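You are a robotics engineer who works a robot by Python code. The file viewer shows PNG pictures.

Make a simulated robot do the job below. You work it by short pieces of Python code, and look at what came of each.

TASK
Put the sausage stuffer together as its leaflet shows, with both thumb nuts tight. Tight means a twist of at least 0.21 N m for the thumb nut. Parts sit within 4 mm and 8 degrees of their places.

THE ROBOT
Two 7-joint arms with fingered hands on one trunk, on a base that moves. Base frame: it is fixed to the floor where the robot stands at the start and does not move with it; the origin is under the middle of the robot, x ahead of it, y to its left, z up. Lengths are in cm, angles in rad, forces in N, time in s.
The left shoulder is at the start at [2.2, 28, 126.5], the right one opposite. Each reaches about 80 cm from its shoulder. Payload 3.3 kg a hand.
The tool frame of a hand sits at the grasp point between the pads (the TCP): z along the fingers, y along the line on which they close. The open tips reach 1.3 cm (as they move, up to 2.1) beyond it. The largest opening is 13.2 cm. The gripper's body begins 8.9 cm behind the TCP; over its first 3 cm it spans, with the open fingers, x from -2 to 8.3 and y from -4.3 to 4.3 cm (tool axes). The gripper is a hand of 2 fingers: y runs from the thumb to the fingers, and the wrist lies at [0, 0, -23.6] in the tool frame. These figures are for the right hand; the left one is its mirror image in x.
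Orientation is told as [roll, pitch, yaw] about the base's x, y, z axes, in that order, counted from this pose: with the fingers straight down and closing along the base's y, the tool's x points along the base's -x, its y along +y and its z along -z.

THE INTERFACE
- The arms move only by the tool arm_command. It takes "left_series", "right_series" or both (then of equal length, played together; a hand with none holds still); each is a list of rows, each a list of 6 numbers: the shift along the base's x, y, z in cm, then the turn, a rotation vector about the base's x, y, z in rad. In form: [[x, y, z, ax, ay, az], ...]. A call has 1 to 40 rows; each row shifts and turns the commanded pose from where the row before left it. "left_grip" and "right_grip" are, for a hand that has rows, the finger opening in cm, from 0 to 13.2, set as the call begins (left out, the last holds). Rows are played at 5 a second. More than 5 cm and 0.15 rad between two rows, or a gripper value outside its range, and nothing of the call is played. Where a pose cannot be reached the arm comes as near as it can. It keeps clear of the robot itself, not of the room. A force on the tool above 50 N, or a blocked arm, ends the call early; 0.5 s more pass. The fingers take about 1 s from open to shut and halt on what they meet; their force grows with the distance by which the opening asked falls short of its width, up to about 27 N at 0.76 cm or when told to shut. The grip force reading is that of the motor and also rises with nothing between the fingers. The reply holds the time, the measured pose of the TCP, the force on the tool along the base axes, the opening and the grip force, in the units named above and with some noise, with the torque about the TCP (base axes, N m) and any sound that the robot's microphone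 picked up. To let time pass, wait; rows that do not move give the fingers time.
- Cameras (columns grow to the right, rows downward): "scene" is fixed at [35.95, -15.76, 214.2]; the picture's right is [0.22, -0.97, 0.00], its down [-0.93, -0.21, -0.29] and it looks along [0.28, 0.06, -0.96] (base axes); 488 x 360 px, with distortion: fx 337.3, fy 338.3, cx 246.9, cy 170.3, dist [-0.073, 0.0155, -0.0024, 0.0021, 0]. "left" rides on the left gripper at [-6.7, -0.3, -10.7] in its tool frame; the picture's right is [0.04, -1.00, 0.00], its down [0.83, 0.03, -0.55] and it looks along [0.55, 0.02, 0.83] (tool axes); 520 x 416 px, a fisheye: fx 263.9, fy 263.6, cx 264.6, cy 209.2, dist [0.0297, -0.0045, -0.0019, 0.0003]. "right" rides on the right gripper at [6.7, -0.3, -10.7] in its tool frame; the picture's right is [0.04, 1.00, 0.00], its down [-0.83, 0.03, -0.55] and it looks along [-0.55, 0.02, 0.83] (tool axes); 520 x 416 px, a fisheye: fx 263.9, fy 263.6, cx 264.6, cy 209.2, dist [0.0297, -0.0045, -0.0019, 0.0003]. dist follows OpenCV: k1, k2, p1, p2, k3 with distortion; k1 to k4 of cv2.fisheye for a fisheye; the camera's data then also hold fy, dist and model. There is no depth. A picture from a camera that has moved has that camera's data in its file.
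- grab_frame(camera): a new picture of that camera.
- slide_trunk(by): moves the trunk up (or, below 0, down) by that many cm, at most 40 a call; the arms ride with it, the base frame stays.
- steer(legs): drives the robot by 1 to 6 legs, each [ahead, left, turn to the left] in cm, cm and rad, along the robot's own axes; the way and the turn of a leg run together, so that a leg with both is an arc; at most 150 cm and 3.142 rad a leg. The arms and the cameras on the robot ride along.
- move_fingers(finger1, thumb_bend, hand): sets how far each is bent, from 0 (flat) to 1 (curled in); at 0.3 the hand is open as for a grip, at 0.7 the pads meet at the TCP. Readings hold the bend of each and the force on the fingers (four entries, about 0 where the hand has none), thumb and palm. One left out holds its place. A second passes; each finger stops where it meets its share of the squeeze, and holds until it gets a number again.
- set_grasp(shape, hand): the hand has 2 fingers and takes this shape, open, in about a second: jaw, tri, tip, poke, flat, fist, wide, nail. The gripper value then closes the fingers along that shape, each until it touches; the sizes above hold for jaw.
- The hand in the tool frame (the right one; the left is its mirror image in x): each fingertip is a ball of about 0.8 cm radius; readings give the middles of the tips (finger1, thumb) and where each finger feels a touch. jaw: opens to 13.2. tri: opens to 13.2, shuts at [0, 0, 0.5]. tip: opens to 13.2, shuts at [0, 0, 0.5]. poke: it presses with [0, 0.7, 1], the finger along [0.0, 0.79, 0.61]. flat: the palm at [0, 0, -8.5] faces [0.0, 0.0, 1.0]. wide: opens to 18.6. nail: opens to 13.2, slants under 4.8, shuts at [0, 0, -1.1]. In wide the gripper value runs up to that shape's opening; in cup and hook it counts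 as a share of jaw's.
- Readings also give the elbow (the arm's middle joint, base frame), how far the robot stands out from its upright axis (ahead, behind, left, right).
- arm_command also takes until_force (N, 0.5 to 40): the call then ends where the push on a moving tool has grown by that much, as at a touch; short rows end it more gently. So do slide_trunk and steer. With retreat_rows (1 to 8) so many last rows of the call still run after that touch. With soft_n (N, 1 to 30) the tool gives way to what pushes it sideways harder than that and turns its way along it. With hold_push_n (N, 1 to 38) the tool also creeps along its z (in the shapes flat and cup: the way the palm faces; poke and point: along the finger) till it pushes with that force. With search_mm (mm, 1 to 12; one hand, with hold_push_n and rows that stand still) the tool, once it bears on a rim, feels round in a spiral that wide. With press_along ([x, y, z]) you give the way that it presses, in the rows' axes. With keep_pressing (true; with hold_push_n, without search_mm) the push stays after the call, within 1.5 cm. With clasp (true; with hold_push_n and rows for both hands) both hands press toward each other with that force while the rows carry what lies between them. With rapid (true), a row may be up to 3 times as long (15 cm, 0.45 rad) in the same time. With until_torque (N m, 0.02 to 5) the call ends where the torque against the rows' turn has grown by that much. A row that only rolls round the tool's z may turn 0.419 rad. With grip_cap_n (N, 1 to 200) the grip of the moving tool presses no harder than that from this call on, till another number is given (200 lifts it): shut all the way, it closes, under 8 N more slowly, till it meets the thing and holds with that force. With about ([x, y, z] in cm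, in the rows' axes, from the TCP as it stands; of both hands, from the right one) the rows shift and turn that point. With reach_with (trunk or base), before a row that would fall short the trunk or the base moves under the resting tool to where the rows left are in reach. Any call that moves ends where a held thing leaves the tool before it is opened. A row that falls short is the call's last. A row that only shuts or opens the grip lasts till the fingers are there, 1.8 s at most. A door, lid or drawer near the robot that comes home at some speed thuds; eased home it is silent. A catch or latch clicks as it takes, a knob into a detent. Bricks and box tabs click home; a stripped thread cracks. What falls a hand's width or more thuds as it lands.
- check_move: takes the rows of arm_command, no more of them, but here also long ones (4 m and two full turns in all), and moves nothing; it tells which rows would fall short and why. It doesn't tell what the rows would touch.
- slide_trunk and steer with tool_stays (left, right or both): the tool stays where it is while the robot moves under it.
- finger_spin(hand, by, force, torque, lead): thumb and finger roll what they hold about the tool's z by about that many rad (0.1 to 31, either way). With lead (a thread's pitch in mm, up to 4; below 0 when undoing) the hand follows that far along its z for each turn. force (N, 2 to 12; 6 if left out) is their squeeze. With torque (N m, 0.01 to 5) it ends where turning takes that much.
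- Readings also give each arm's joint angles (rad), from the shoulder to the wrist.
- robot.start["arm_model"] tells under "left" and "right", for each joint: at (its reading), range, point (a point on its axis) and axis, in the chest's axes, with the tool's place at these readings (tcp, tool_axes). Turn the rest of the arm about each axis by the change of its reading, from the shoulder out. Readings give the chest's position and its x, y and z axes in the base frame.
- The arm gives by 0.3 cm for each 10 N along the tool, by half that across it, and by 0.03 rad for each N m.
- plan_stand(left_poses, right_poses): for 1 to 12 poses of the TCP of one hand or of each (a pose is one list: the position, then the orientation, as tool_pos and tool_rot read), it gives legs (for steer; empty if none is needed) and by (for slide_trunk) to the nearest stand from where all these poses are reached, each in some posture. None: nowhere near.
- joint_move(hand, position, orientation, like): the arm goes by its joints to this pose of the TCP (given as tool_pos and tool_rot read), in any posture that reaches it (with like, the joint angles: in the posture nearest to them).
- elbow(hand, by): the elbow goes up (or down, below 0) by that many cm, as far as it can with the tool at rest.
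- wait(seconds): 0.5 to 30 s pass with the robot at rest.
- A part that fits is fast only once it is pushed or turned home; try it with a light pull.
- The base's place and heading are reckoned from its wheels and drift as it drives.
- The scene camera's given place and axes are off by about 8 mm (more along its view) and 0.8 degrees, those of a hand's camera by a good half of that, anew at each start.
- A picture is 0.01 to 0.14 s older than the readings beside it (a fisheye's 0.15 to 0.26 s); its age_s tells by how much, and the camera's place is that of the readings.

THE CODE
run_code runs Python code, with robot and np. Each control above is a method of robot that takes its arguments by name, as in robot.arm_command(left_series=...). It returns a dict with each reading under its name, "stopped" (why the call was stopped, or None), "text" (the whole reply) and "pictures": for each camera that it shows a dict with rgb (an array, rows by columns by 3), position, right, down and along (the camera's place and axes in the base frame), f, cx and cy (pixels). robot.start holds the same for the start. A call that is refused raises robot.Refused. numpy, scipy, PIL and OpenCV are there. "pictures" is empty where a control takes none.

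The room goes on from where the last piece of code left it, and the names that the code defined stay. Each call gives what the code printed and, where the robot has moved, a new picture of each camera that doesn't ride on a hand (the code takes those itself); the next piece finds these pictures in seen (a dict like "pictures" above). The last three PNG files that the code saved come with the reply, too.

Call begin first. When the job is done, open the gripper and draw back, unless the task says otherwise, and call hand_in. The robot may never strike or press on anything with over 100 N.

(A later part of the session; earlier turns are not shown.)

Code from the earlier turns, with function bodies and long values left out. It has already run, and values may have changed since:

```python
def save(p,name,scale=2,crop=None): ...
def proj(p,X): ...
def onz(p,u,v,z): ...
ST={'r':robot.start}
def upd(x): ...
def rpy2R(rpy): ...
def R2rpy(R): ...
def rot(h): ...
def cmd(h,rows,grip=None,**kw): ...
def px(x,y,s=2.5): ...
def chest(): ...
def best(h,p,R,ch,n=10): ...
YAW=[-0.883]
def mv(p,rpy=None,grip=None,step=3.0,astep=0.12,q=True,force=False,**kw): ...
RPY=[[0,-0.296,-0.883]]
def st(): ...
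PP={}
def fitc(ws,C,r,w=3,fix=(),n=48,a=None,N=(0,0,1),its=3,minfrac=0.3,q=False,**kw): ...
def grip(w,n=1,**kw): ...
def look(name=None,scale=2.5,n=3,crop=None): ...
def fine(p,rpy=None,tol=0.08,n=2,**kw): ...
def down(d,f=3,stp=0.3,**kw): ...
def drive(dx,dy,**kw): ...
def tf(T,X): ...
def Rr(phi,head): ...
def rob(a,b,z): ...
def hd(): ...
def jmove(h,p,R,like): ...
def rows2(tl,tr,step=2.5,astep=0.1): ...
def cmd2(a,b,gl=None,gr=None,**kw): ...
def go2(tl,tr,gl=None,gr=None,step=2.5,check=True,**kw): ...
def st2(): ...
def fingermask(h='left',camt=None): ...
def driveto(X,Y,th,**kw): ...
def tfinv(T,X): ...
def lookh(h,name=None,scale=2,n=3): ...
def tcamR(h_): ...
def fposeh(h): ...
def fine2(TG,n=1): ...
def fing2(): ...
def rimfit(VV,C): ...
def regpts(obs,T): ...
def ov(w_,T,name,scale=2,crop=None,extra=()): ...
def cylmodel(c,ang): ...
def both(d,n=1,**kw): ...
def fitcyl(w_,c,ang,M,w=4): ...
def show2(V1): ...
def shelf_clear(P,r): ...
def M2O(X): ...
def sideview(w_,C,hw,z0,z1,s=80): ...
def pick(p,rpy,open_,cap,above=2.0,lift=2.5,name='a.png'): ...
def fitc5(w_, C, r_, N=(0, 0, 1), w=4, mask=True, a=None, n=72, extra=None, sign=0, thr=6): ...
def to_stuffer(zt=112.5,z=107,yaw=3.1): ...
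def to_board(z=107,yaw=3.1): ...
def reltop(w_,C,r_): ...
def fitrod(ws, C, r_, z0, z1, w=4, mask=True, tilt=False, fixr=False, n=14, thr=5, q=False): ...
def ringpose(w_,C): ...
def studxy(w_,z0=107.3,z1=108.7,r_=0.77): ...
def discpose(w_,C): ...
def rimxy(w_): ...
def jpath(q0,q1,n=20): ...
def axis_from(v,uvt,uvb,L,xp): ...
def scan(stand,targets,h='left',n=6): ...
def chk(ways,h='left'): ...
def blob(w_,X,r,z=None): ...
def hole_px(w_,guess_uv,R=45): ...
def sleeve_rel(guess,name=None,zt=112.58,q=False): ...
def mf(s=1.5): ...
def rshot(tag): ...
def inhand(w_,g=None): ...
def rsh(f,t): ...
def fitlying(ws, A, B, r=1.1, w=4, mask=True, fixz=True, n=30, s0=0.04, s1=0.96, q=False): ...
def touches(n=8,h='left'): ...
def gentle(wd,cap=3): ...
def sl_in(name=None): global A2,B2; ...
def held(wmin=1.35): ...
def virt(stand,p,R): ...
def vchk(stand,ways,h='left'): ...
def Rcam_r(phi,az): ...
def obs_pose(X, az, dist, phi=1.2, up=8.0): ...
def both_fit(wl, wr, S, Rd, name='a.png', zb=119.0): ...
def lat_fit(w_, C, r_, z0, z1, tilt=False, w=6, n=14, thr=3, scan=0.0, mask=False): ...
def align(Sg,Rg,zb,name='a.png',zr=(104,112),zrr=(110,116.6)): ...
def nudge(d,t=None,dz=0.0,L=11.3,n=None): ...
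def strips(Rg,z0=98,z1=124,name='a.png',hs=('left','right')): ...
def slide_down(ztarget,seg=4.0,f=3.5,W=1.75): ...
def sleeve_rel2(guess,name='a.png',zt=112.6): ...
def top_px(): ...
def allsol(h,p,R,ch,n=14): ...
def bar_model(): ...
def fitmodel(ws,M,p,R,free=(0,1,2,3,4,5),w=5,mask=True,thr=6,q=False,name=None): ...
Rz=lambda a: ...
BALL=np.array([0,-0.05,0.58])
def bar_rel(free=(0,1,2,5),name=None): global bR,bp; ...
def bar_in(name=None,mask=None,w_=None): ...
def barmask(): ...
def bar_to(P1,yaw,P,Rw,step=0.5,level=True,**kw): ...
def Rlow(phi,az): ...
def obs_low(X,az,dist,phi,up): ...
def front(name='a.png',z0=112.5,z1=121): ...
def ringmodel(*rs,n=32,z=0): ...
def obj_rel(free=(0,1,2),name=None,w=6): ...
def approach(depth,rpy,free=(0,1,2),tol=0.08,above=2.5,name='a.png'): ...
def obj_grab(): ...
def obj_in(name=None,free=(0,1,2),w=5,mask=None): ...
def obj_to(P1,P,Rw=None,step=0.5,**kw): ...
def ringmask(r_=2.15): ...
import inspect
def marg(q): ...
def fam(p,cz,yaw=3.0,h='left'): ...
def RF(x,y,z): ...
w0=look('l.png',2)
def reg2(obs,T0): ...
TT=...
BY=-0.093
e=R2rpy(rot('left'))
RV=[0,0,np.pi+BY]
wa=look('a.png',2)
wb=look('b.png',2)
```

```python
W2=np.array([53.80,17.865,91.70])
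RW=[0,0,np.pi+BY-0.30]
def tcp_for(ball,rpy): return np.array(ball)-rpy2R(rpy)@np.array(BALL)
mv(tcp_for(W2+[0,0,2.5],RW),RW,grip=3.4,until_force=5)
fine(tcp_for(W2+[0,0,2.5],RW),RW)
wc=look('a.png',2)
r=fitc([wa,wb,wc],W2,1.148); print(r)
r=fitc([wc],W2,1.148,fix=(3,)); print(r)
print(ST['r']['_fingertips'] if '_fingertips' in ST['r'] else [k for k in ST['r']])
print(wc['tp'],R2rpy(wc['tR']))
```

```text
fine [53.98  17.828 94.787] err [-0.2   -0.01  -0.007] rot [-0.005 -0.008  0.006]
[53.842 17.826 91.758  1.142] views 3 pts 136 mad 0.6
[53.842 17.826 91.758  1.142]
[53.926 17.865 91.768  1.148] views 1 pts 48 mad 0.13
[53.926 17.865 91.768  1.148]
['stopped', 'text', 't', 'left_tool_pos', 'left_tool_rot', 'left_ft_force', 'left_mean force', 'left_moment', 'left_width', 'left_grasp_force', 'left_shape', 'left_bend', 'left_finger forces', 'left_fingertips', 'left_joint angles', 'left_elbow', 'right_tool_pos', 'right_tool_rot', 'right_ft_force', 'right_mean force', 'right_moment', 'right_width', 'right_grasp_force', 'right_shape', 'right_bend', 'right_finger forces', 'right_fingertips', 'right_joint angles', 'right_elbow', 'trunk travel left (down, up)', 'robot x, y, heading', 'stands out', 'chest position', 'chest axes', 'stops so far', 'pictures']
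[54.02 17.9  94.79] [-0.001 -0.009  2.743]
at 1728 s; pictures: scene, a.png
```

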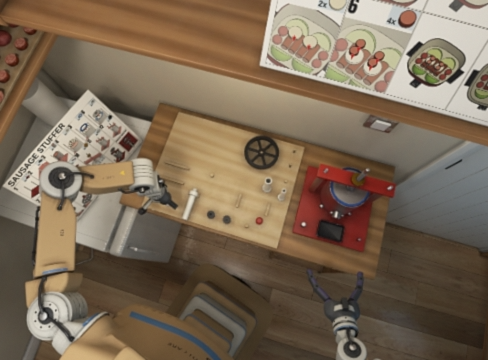

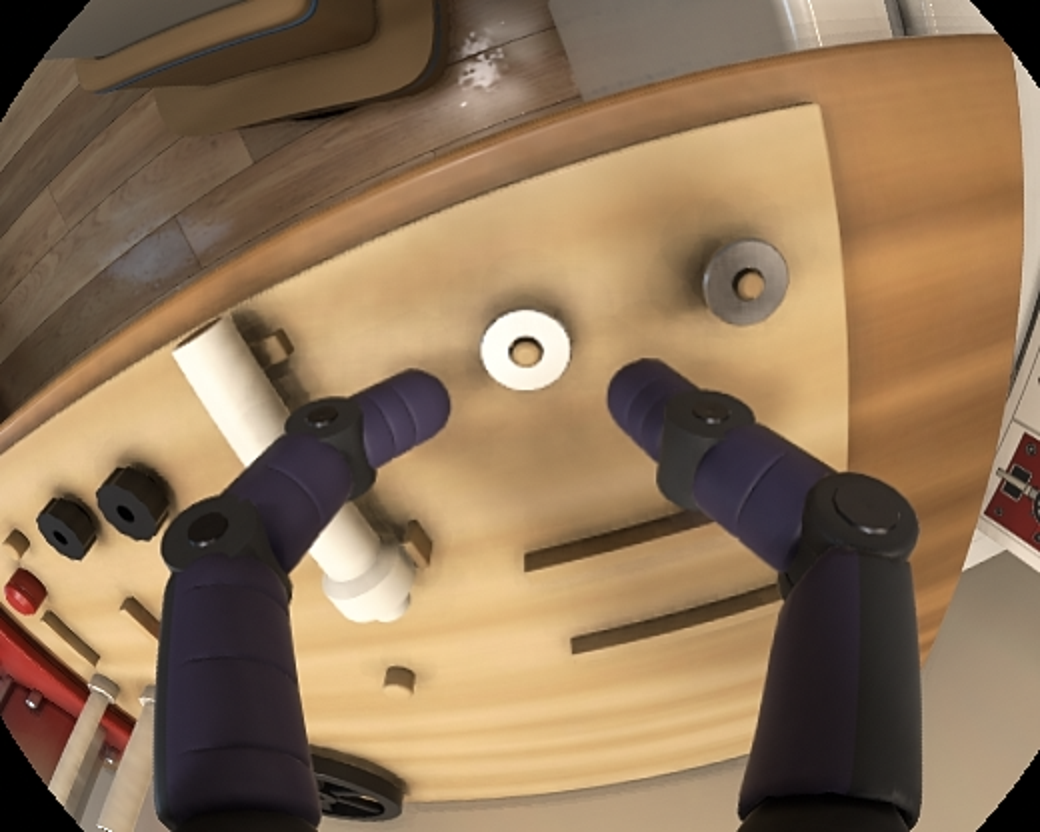

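```python
def intool(w,X): return w['tR'].T@(np.array(X[:3])-w['tp'])
def wfit(w,guess,r=1.148):
    c=fitc([w],guess,r,fix=(3,),q=True)
    t=intool(w,c); print('washer',c[:3].round(2),'in tool',t.round(2),'minus ball',(t-BALL).round(2)); return c[:3],t
W2=np.array([53.90,17.865,91.73])
print(ST['r']['left_fingertips'])
mv(tcp_for(W2+[0,0,0.6],RW),RW,until_force=3,step=0.6)
wd=look('a.png',2); wfit(wd,W2)
down(1.2,f=2,stp=0.15)
wd=look('b.png',2); wfit(wd,W2)
st()
```

```text
[[0.05, 2.51, 0.5], [0.08, -2.61, 0.48]]
washer [53.83 17.83 91.68] in tool [ 0.03 -0.16  1.08] minus ball [ 0.03 -0.11  0.5 ]
down stopped in row 6 (left hand): the force on the tool changed by as much as was asked; the commanded pose now lies on the row's line, as far along as the tool got [53.743 17.715 92.263] [-0.5, 0.4, 0.4] [-0.03, 0.04, 0.03]
washer [53.87 17.82 91.74] in tool [ 0.06 -0.14  0.48] minus ball [ 0.06 -0.09 -0.1 ]
left t 1731.8 pos [53.76, 17.71, 92.22] rot [0.0, -0.002, 2.752] F [0.1, -0.8, 0.3] M [-0.02, 0.0, 0.03] w 3.55 gf 0.0 stop: None
left q [1.47, 0.812, -2.115, 1.59, -0.951, -0.082, 0.757] elbow [45.53, 32.31, 134.63] chest [6.7, -3.61, 138.42]
shelf 22.9
at 1732 s; pictures: scene, a.png, b.png
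```

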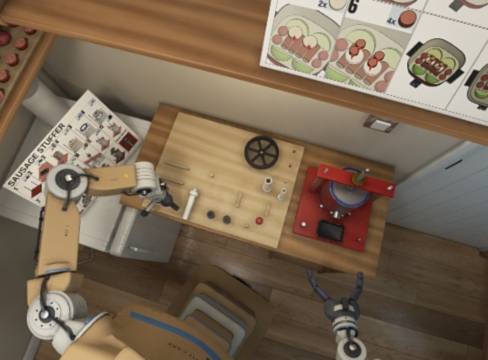

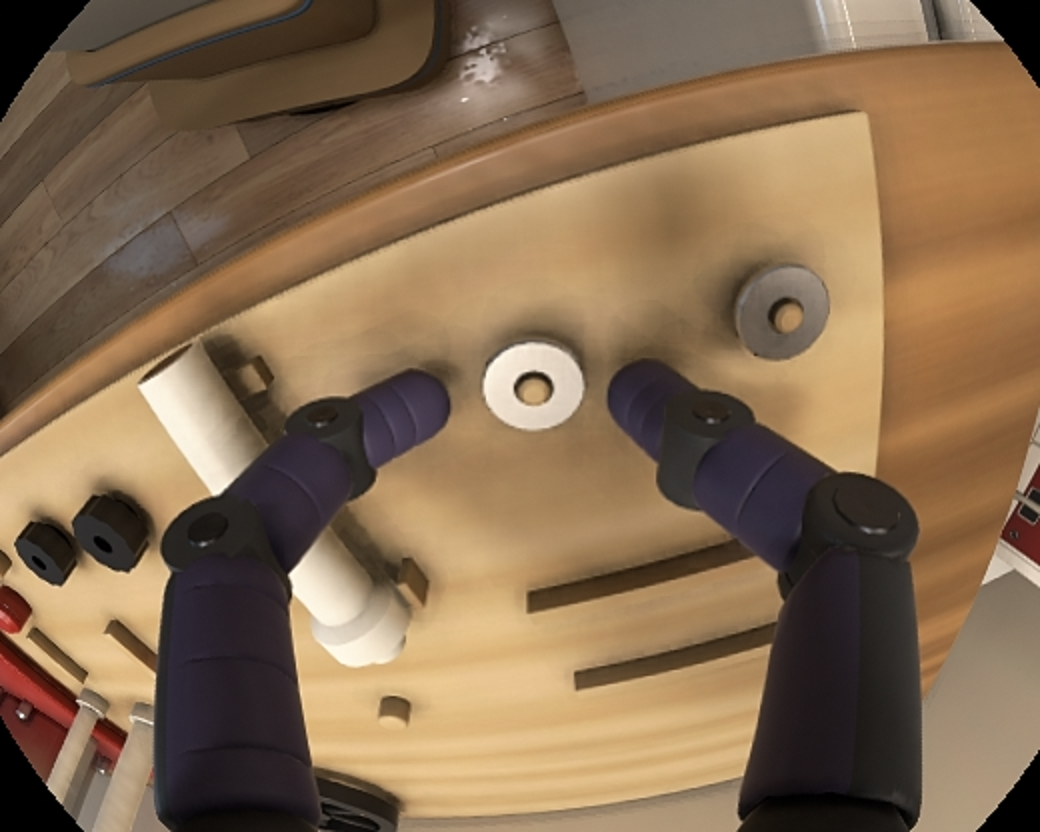

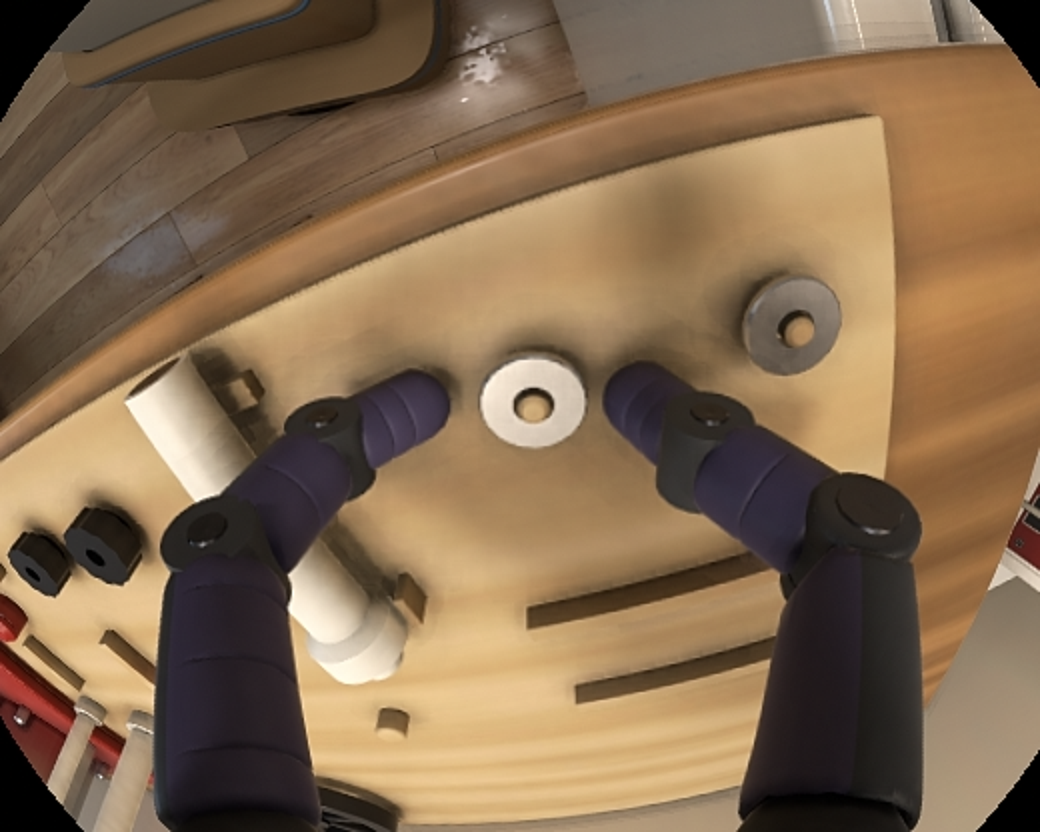

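```python
def nudge(dt=None,dw=(0,0,0),**kw):
    d=np.array(dw,float)
    if dt is not None: d=d+rot('left')@np.array(dt,float)
    return cmd('left',[list(d)+[0,0,0],[0]*6],**kw)
nudge([0.05,-0.08,-0.12])
wd=look('a.png',2); wfit(wd,W2)
gentle(2.3)
touches(6)
we=look('b.png',2); wfit(we,W2)
save(we,'c.png',8,crop=(190,160,340,240))
```

```text
washer [53.86 17.84 91.64] in tool [ 0.02 -0.13  0.69] minus ball [ 0.02 -0.08  0.11]
touch [[-0.01, 1.11, 0.53], [-0.01, -1.21, 0.39]] tips [[0.03, 1.62, 0.42], [0.06, -1.9, 0.36]] w 2.26 ff 1.7 1.7 F [-0.3, -0.08, 0.11]
washer [53.79 17.83 91.8 ] in tool [-0.05 -0.09  0.52] minus ball [-0.05 -0.04 -0.06]
at 1742 s; pictures: scene, a.png, b.png, c.png
```

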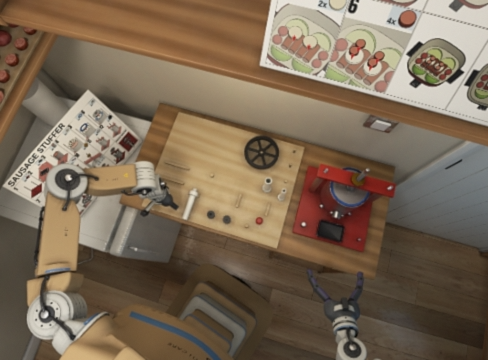

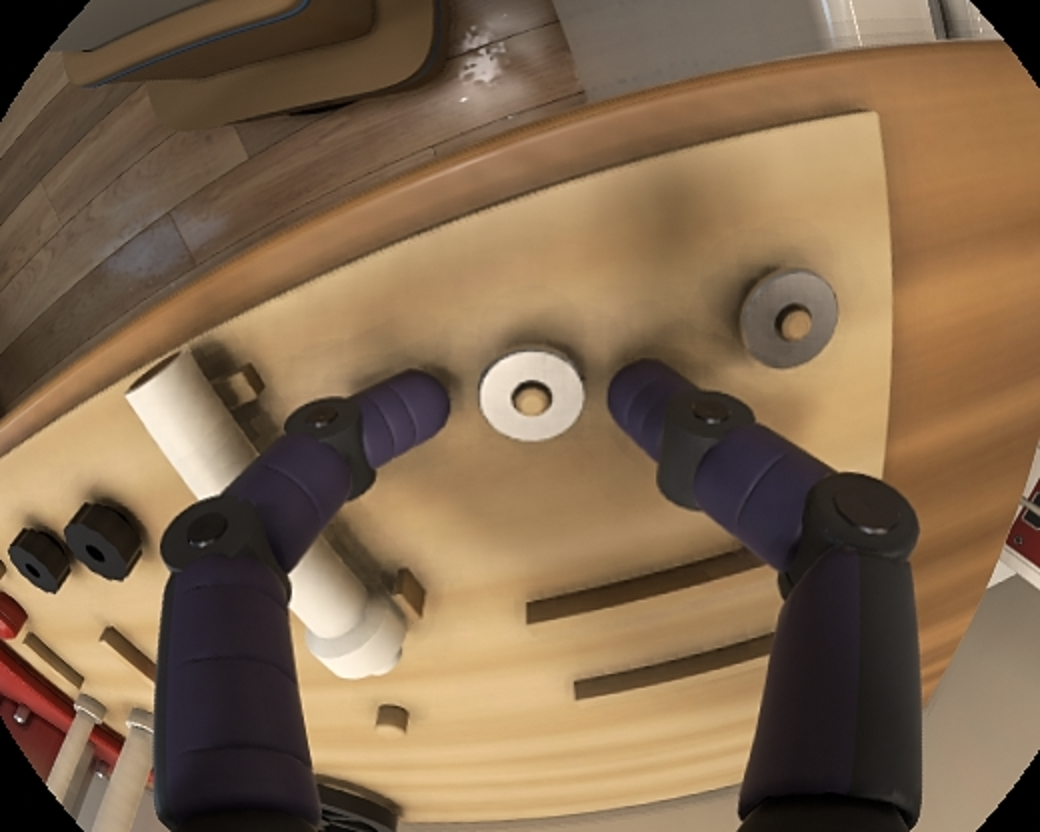

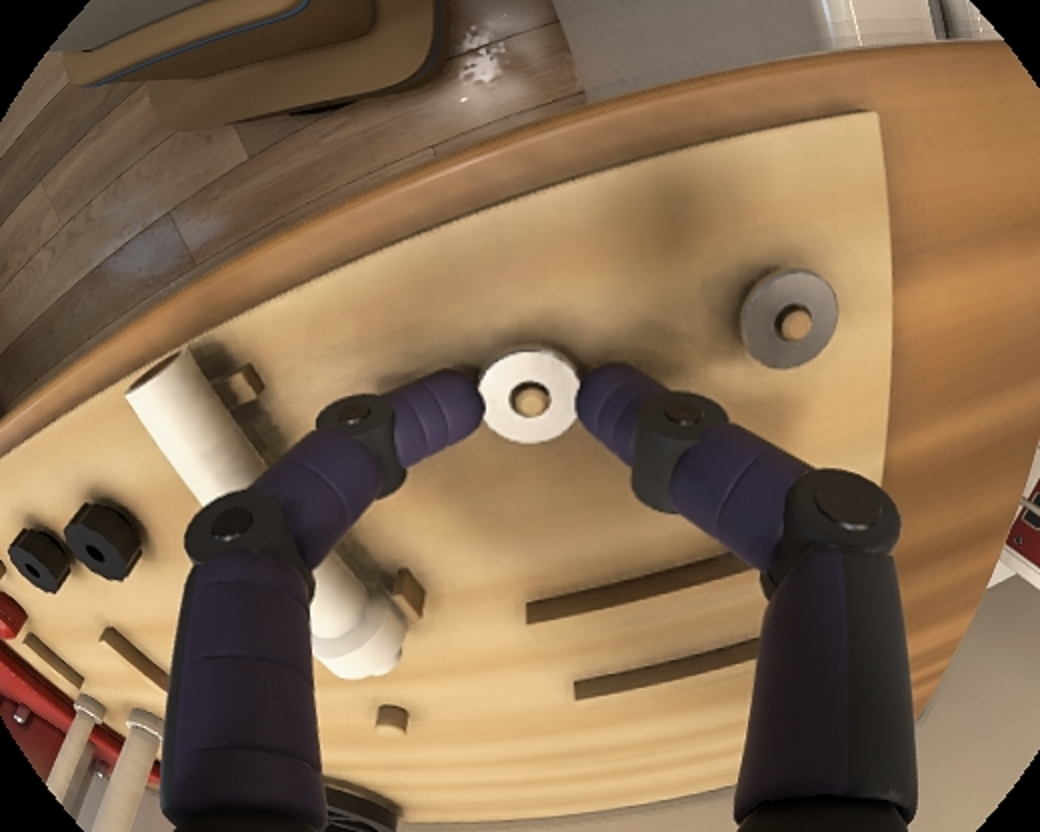

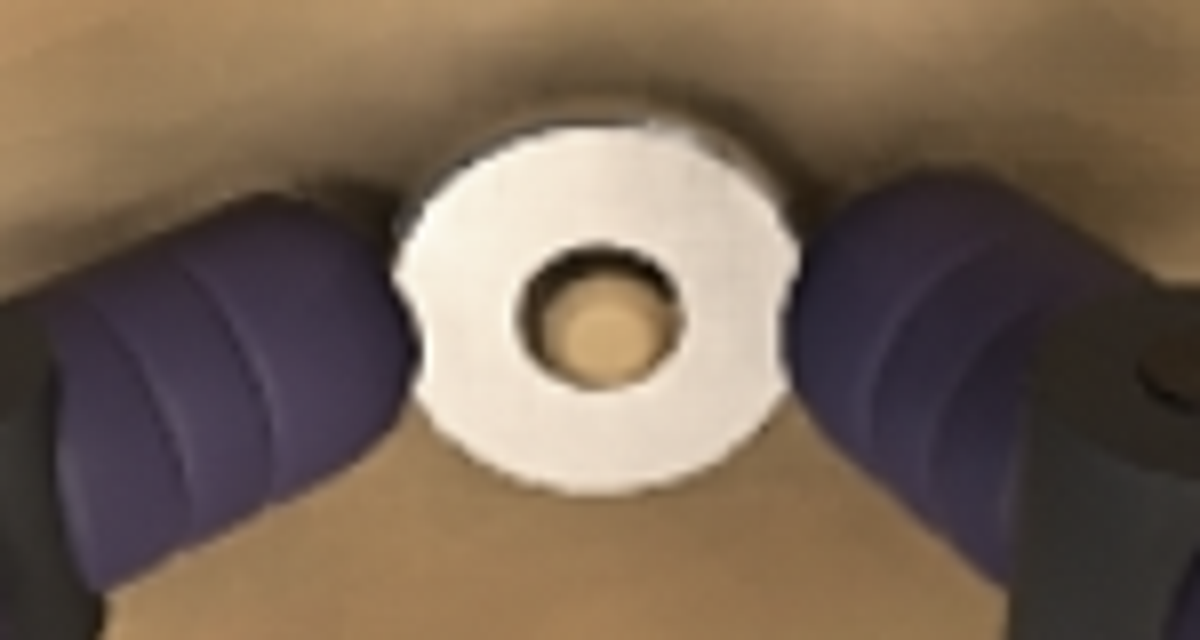

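```python
grip(0,3,grip_cap_n=6)
touches(4)
cmd('left',[[0,0,0.15,0,0,0]]*8+[[0,0,0.4,0,0,0]]*6,until_force=4)
touches(4)
wf=look('b.png',2)
MW=ringmodel(1.148,0.44)
g=wf['tp']+wf['tR']@np.array([0,-0.07,0.55])
r=fitmodel([wf],MW,g,np.eye(3),free=(0,1,2,3,4))
print(r, intool(wf,r[0]))
save(wf,'c.png',8,crop=(190,160,340,240))
```

```text
touch [[0.0, 0.98, 0.38], [0.02, -1.19, 0.5]] tips [[0.05, 1.6, 0.43], [-0.03, -1.87, 0.33]] w 2.2 ff 4.6 4.5 F [-0.11, -0.14, -0.08]
touch [[0.01, 1.1, 0.5], [-0.01, -1.2, 0.48]] tips [[-0.01, 1.66, 0.39], [-0.03, -1.87, 0.33]] w 2.15 ff 4.2 4.2 F [0.07, 0.04, -0.13]
fit [53.72 17.94 95.43] [-0.042  0.013 -0.   ] [56] 0.22
(array([53.719, 17.94 , 95.435]), array([[ 1.   , -0.   ,  0.013],
       [-0.   ,  0.999,  0.042],
       [-0.013, -0.042,  0.999]])) [-0.138 -0.019  0.525]
at 1750 s; pictures: scene, b.png, c.png
```

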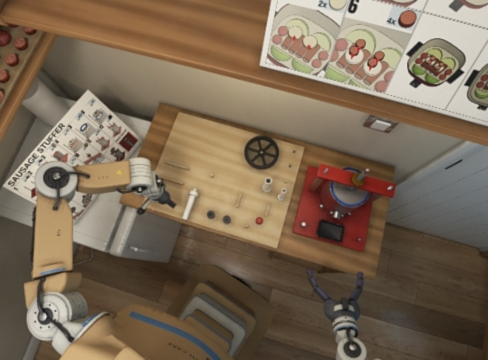

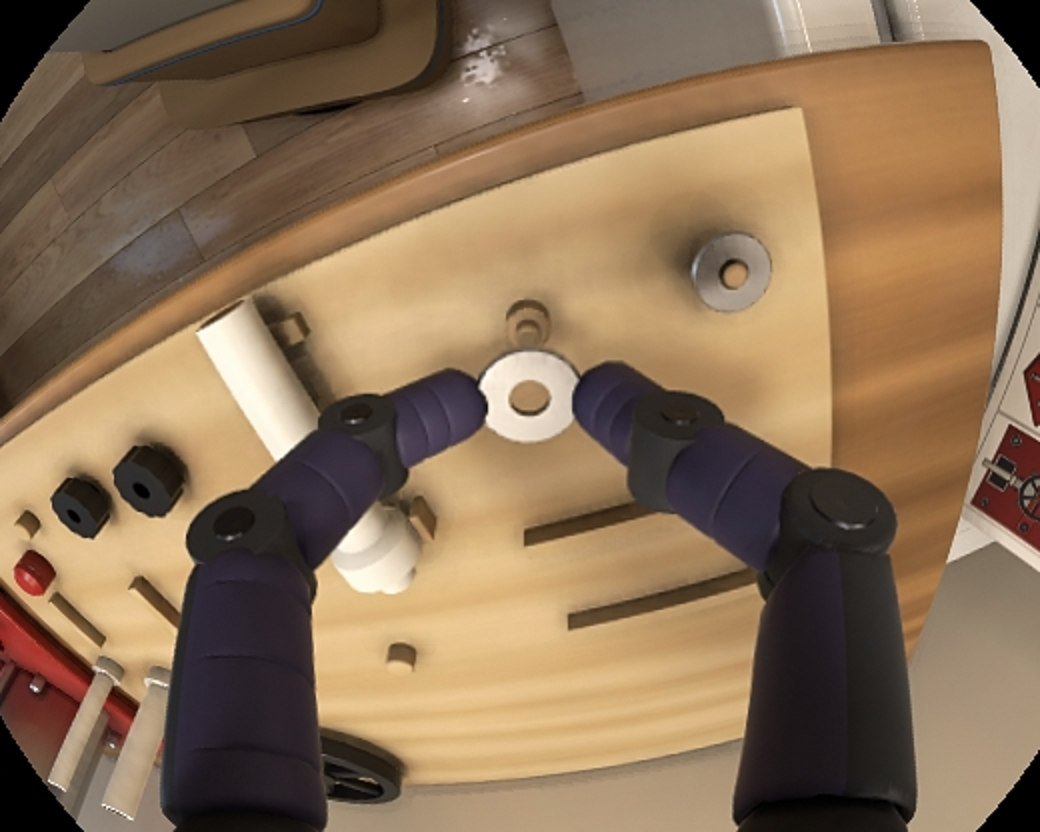

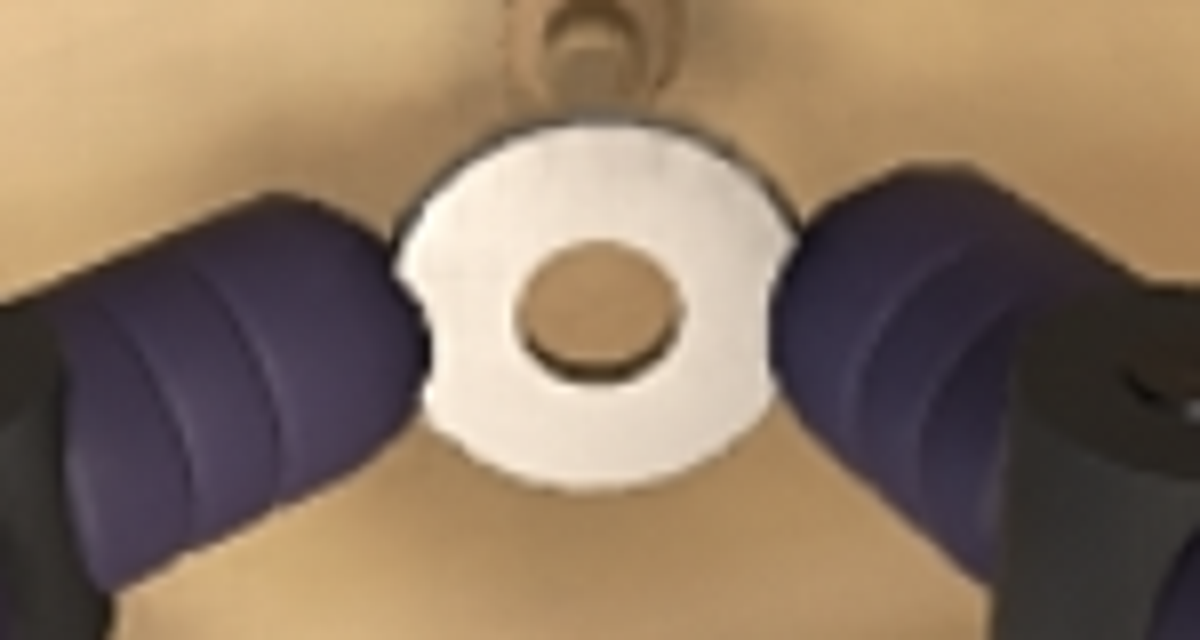

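```python
def inhand(name=None,M=MW,g=(0,-0.05,0.55)):
    w=look(name,2)
    G=w['tp']+w['tR']@np.array(g)
    r=fitmodel([w],M,G,np.eye(3),free=(0,1,2,3,4),q=True)
    n=w['tR'].T@r[1][:,2]
    print('in tool',intool(w,r[0]).round(2),'normal',n.round(3),'w',ST['r']['left_width'])
    return w
mv([54.5,17,101],step=0.7,until_force=6)
mv(RF(36,35,107),step=1.0,until_force=6)
w=inhand()
drive(2,-21,until_force=10)
w=inhand('a.png')
st2()
```

```text
in tool [-0.08 -0.08  0.56] normal [-0.017 -0.047 -0.999] w 2.15
drive None [8.34, -25.16, -0.372]
in tool [-0.1  -0.05  0.53] normal [-0.014 -0.047 -0.999] w 2.15
left t 1761.5 pos [54.75, -5.61, 107.1] rot [0.0, -0.001, 2.744] F [0.2, -0.4, 0.2] M [-0.03, 0.01, -0.03] w 2.15 gf 6.0 stop: None
left q [1.887, 0.874, -2.065, 1.92, -1.269, 0.101, 0.988] elbow [46.51, 12.59, 143.46] chest [8.88, -25.04, 138.22]
right t 1761.5 pos [42.1, -61.83, 111.94] rot [-0.001, -0.901, 0.15] F [0.2, -0.5, -0.3] M [-0.01, 0.0, -0.01] w 13.02 gf 0.1 stop: None
right q [0.977, 1.114, -1.178, 2.251, -0.665, -0.621, 0.117] elbow [3.06, -79.59, 130.69] chest [8.88, -25.04, 138.22]
at 1762 s; pictures: scene, a.png
```

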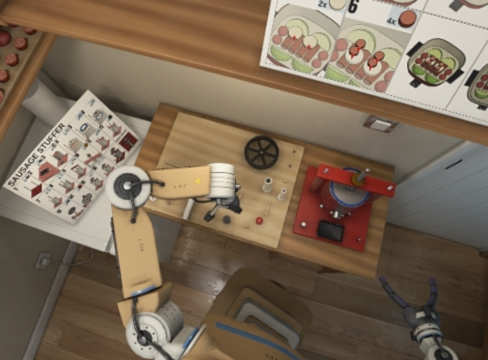

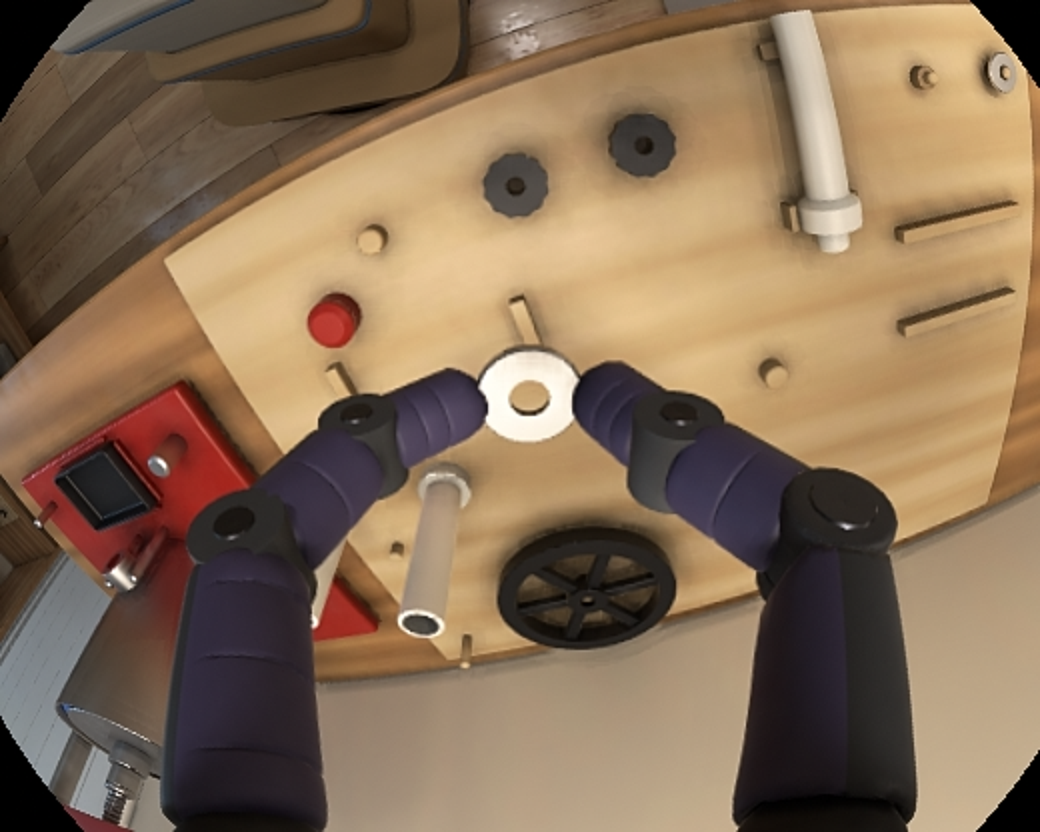

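```python
driveto(9.2,-27,-0.83,until_force=10)
w=inhand('a.png')
st2()
e=R2rpy(rot('left')); YAW[0]=e[2]%(2*np.pi); RPY[0]=[e[0],e[1],YAW[0]]
RV=[0,0,np.pi+BY]
chk([([59,-31,119.5],rpy2R(RV)),([68.4,-32.7,119.5],rpy2R(RV)),([68.4,-32.7,116.5],rpy2R(RV))])
```

```text
drive None [9.37, -26.57, -0.83]
in tool [ 0.03 -0.05  0.72] normal [-0.054 -0.03  -0.998] w 2.15
left t 1767.5 pos [59.38, -29.59, 107.12] rot [-0.001, 0.0, 2.293] F [0.0, -0.3, -0.4] M [0.01, 0.0, 0.0] w 2.15 gf 5.5 stop: None
left q [1.887, 0.874, -2.065, 1.918, -1.269, 0.101, 0.988] elbow [60.07, -9.83, 143.22] chest [9.4, -27.05, 138.35]
right t 1767.5 pos [23.54, -74.75, 111.94] rot [-0.001, -0.899, -0.302] F [-0.3, 0.6, 0.1] M [0.0, -0.02, -0.02] w 13.02 gf 0.1 stop: None
right q [0.977, 1.114, -1.178, 2.251, -0.665, -0.621, 0.117] elbow [-19.6, -74.13, 130.69] chest [9.4, -27.05, 138.35]
every row is in reach
at 1767 s; pictures: scene, a.png
```

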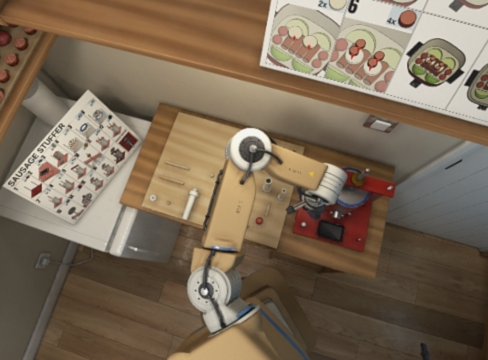

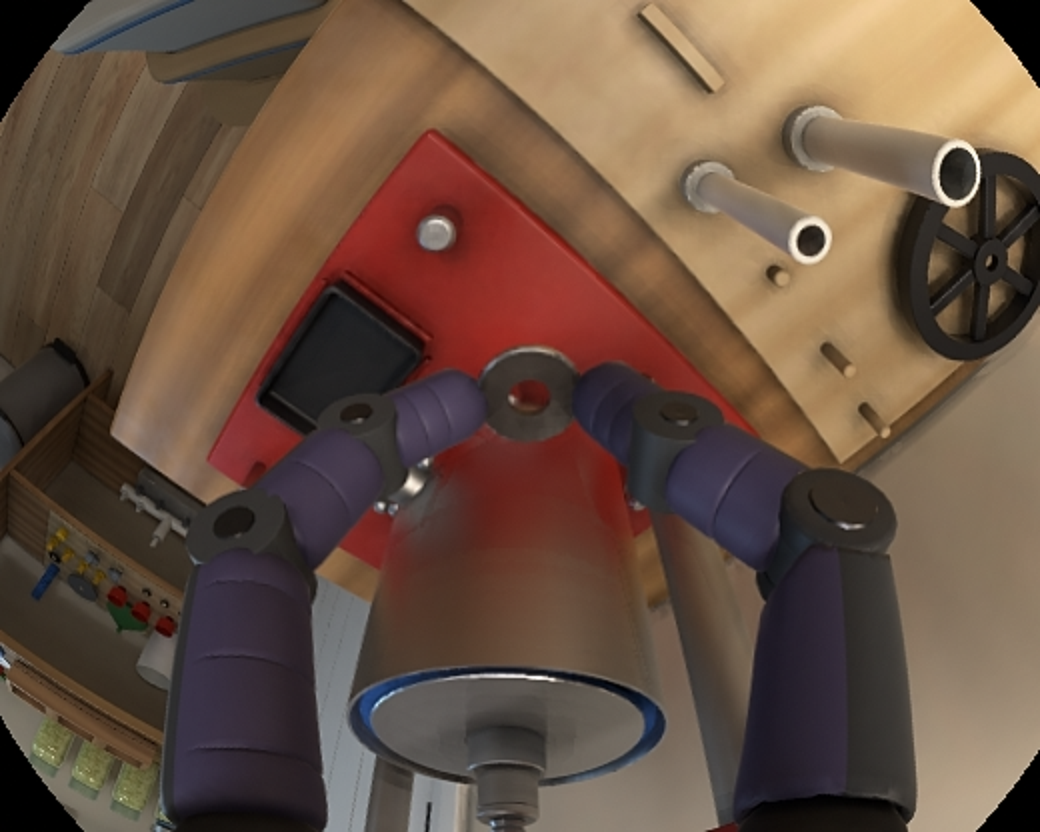

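```python
TT=reg2([(w,'thick',956,172),(w,'thin',810,240),(w,'pegL',435,232)],TT)
RL=M2O(PP['RL']); print(RL)
upd(robot.slide_trunk(by=3.5,until_force=10))
RW=[0,0,2.75]
mv([59.5,-30,119.5],RW,step=0.8,astep=0.06,until_force=6)
st()
for az,d,up in ((0.5,22,4),(0.5,25,4),(0.4,22,2),(0.7,25,4)):
    for fn,phi in ((obs_pose,1.2),(obs_pose,1.0),(obs_low,0.9)):
        P,R=fn(RL,az,d,phi,up)
        print(fn.__name__,phi,az,d,up,P.round(1),np.round(R2rpy(R),2),end=' '); 
        s=best('right',P,R,chest()) ; print(None if s is None else (round(s[0],2),s[1].round(1)))
```

```text
T [-1.551 -0.637  0.007 -0.393] res [-0.9 -0.3  1.   0.6 -0.3 -0.2]
[ 69.158 -32.027 116.808]
left t 1774.8 pos [59.5, -29.95, 118.0] rot [0.003, -0.002, 2.671] F [-0.5, -0.3, -0.4] M [0.02, 0.03, -0.01] w 0.43 gf 0.0 stop: stopped in row 5 (left hand): the held thing left the tool; the commanded pose is now the measured one
left t 1774.8 pos [59.5, -29.95, 118.0] rot [0.003, -0.002, 2.671] F [-0.5, -0.3, -0.4] M [0.02, 0.03, -0.01] w 0.43 gf 0.0 stop: stopped in row 5 (left hand): the held thing left the tool; the commanded pose is now the measured one
left q [2.004, 0.881, -1.908, 1.915, -1.482, 0.255, 1.354] elbow [59.18, -9.18, 149.36] chest [9.44, -27.1, 141.78]
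shelf 3.1
obs_pose 1.2 0.5 22 4 [ 56.6 -39.2 110.7] [ 0.    1.2  -2.64] (np.float64(0.17), array([ 1. , -0.2, -1.5,  0.9, -0.2, -0. ,  2.6]))
obs_pose 1.0 0.5 22 4 [ 54.7 -40.3 109.4] [ 0.    1.   -2.64] (np.float64(0.18), array([ 1.1, -0.2, -1.6,  1. , -0.4, -0.1,  2.7]))
obs_low 0.9 0.5 22 4 [ 60.7 -36.3 119.4] [ 0.  -0.9  0.5] None
obs_pose 1.2 0.5 25 4 [ 54.  -40.7 110.7] [ 0.    1.2  -2.64] (np.float64(0.3), array([ 1. , -0.1, -1.5,  1.1, -0.2, -0.1,  2.5]))
obs_pose 1.0 0.5 25 4 [ 52.1 -41.7 109.4] [ 0.    1.   -2.64] (np.float64(0.31), array([ 1.1, -0.1, -1.5,  1.2, -0.4, -0.2,  2.7]))
obs_low 0.9 0.5 25 4 [ 58.1 -37.7 119.4] [ 0.  -0.9  0.5] None
obs_pose 1.2 0.4 22 2 [ 56.  -37.9 108.7] [-0.    1.2  -2.74] (np.float64(0.16), array([ 0.9, -0.2, -1.5,  1. , -0.1, -0.2,  2.5]))
obs_pose 1.0 0.4 22 2 [ 54.  -38.8 107.4] [ 0.    1.   -2.74] (np.float64(0.18), array([ 1. , -0.2, -1.6,  1.1, -0.3, -0.3,  2.7]))
obs_low 0.9 0.4 22 2 [ 60.3 -35.4 117.4] [ 0.  -0.9  0.4] None
obs_pose 1.2 0.7 25 4 [ 56.  -43.5 110.7] [ 0.    1.2  -2.44] (np.float64(0.12), array([ 1.1, -0.3, -1.7,  0.6, -0.2,  0.5,  2.6]))
obs_pose 1.0 0.7 25 4 [ 54.3 -44.9 109.4] [ 0.    1.   -2.44] (np.float64(0.16), array([ 1.3, -0.2, -1.8,  0.7, -0.3,  0.4,  2.8]))
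obs_low 0.9 0.7 25 4 [ 59.4 -39.8 119.4] [ 0.  -0.9  0.7] None
at 1775 s; pictures: scene
```

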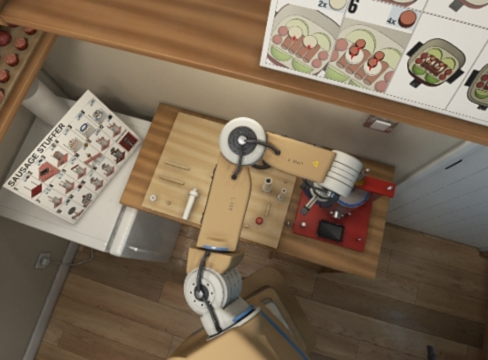

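```python
print(ST['r']['text'][-1500:])
grip(5,2,grip_cap_n=6)
w=look('a.png',2)
s=robot.grab_frame(camera='scene'); save(s['pictures']['scene'],'b.png',5,crop=(200,130,420,300))
```

```text
t: 1774.8
left_tool_pos: [59.5, -29.95, 118.0]
left_tool_rot: [0.003, -0.002, 2.671]
left_ft_force: [-0.5, -0.3, -0.4]
left_moment: [0.02, 0.03, -0.01]
left_width: 0.43
left_grasp_force: 0.0
left_shape: jaw
left_bend: [0.69, 0.68]
left_finger forces: [0.0, 0.0, 0.0, 0.0, 0.0, 0.0]
left_fingertips: [[-0.05, 0.99, 0.46], [0.01, -1.12, 0.55]]
left_joint angles: [2.004, 0.881, -1.908, 1.915, -1.482, 0.255, 1.354]
left_elbow: [59.18, -9.18, 149.36]
right_tool_pos: [23.65, -74.78, 115.57]
right_tool_rot: [-0.002, -0.899, -0.301]
right_ft_force: [0.1, 0.5, -0.2]
right_moment: [-0.02, -0.02, -0.02]
right_width: 13.02
right_grasp_force: 0.1
right_shape: jaw
right_bend: [0.31, 0.31]
right_finger forces: [0.0, 0.0, 0.1, 0.0, 0.1, 0.0]
right_fingertips: [[0.02, 7.24, 0.46], [-0.03, -7.4, 0.48]]
right_joint angles: [0.717, 1.035, -0.817, 2.244, -0.84, -0.637, 0.082]
right_elbow: [-19.44, -72.61, 130.93]
left joints allow a turn about the tool's z of: [4.363, -1.571]
trunk travel left (down, up): [-70.0, 6.1]
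robot x, y, heading: [9.37, -26.56, -0.83]
stands out: [50.5, 30.1, 55.8, 59.2]
chest position: [9.44, -27.1, 141.78]
chest axes: [[0.6769, -0.736, -0.0038], [0.7361, 0.6769, 0.0], [0.0026, -0.0028, 1.0]]
heard: thud
stops so far: 1
stopped in row 5 (left hand): the held thing left the tool; the commanded pose is now the measured one
at 1777 s; pictures: scene, a.png, b.png
```

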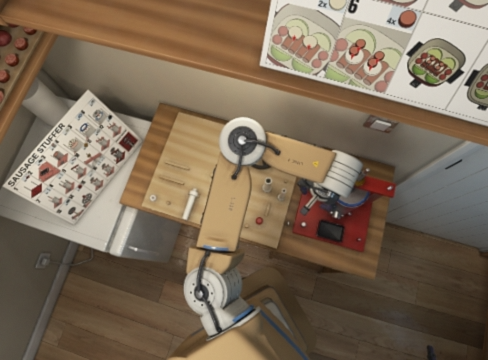

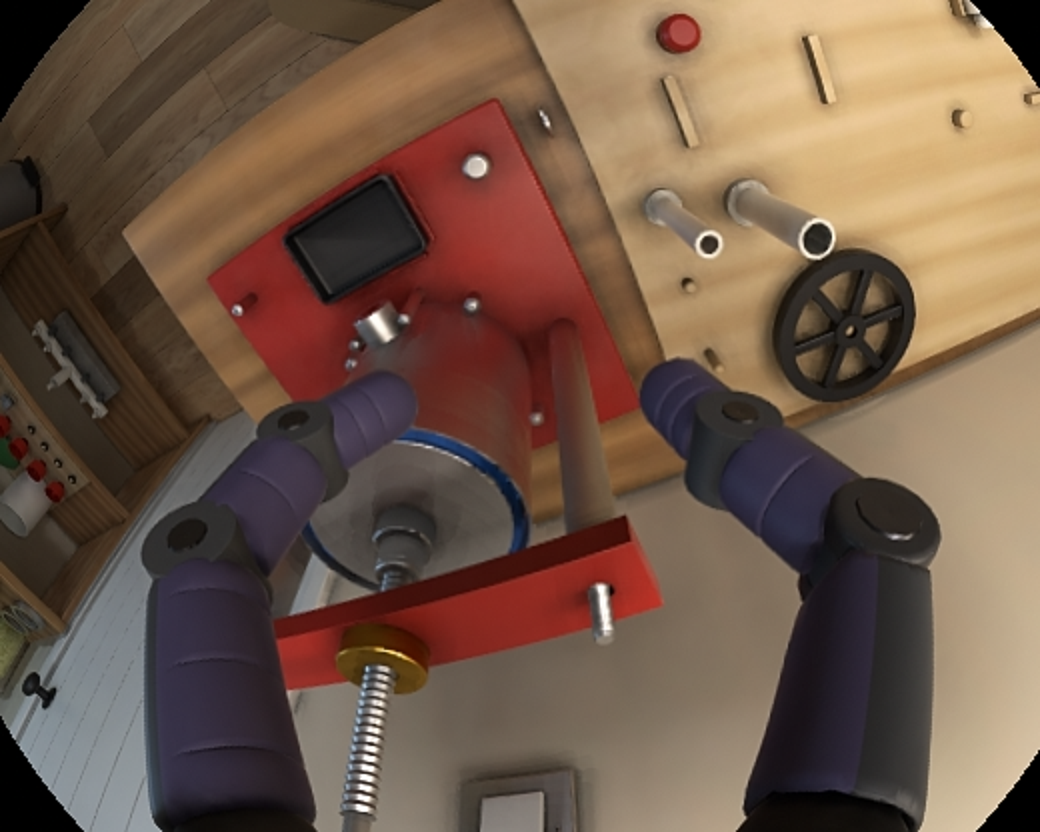

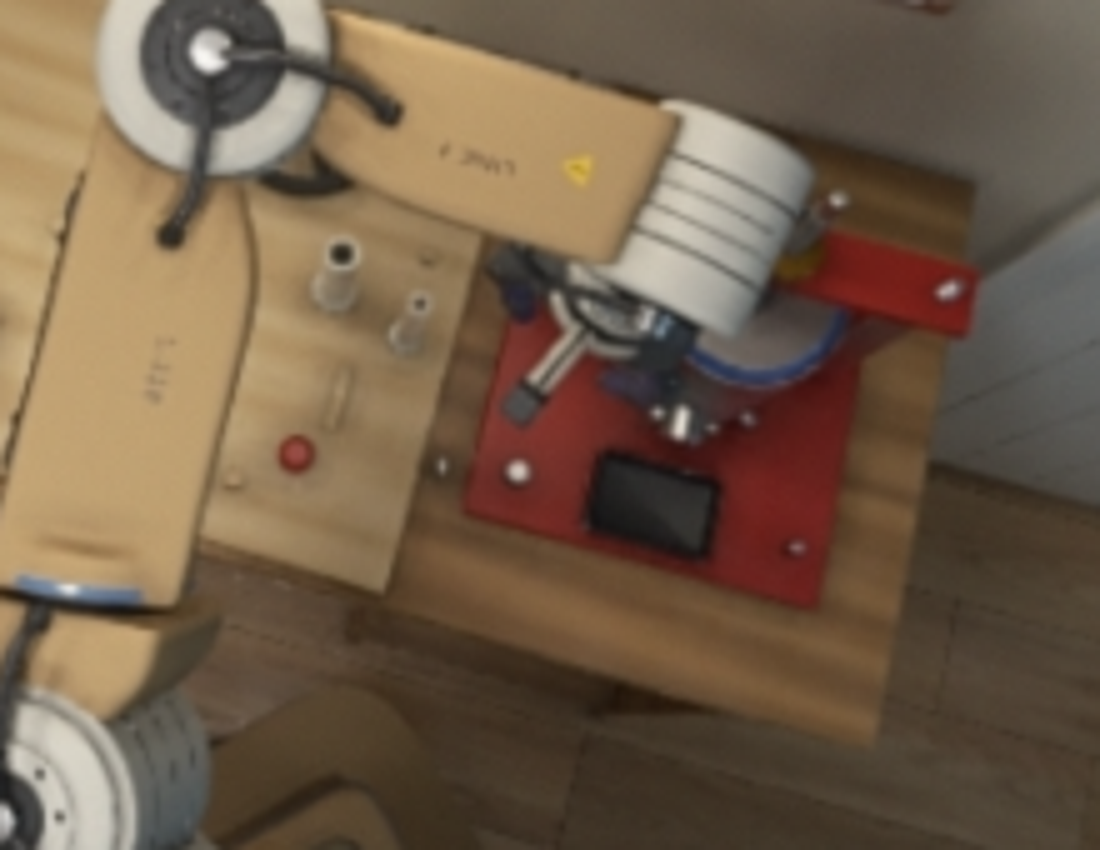

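```python
X=onz(w,*px(545,120,2),91.1); print(X)
e=R2rpy(rot('left')); YAW[0]=e[2]%(2*np.pi); RPY[0]=[e[0],e[1],YAW[0]]
mv([58,-28,110],RV,until_force=8)
mv([X[0]+1,X[1]-3,101],RV,until_force=8)
wa=look('a.png',2)
mv([X[0]+1,X[1]+3,99],RV,until_force=8)
wb=look('b.png',2)
st()
```

```text
[ 55.336 -26.289  91.1  ]
left t 1788.3 pos [56.59, -23.13, 99.17] rot [-0.001, -0.003, 3.046] F [-0.3, 0.2, -0.3] M [-0.03, -0.01, 0.04] w 4.87 gf 0.1 stop: None
left q [1.564, 1.009, -2.14, 1.976, -1.035, -0.218, 1.639] elbow [60.4, -6.49, 140.03] chest [9.51, -27.05, 141.88]
shelf 11.9
at 1788 s; pictures: scene, a.png, b.png
```

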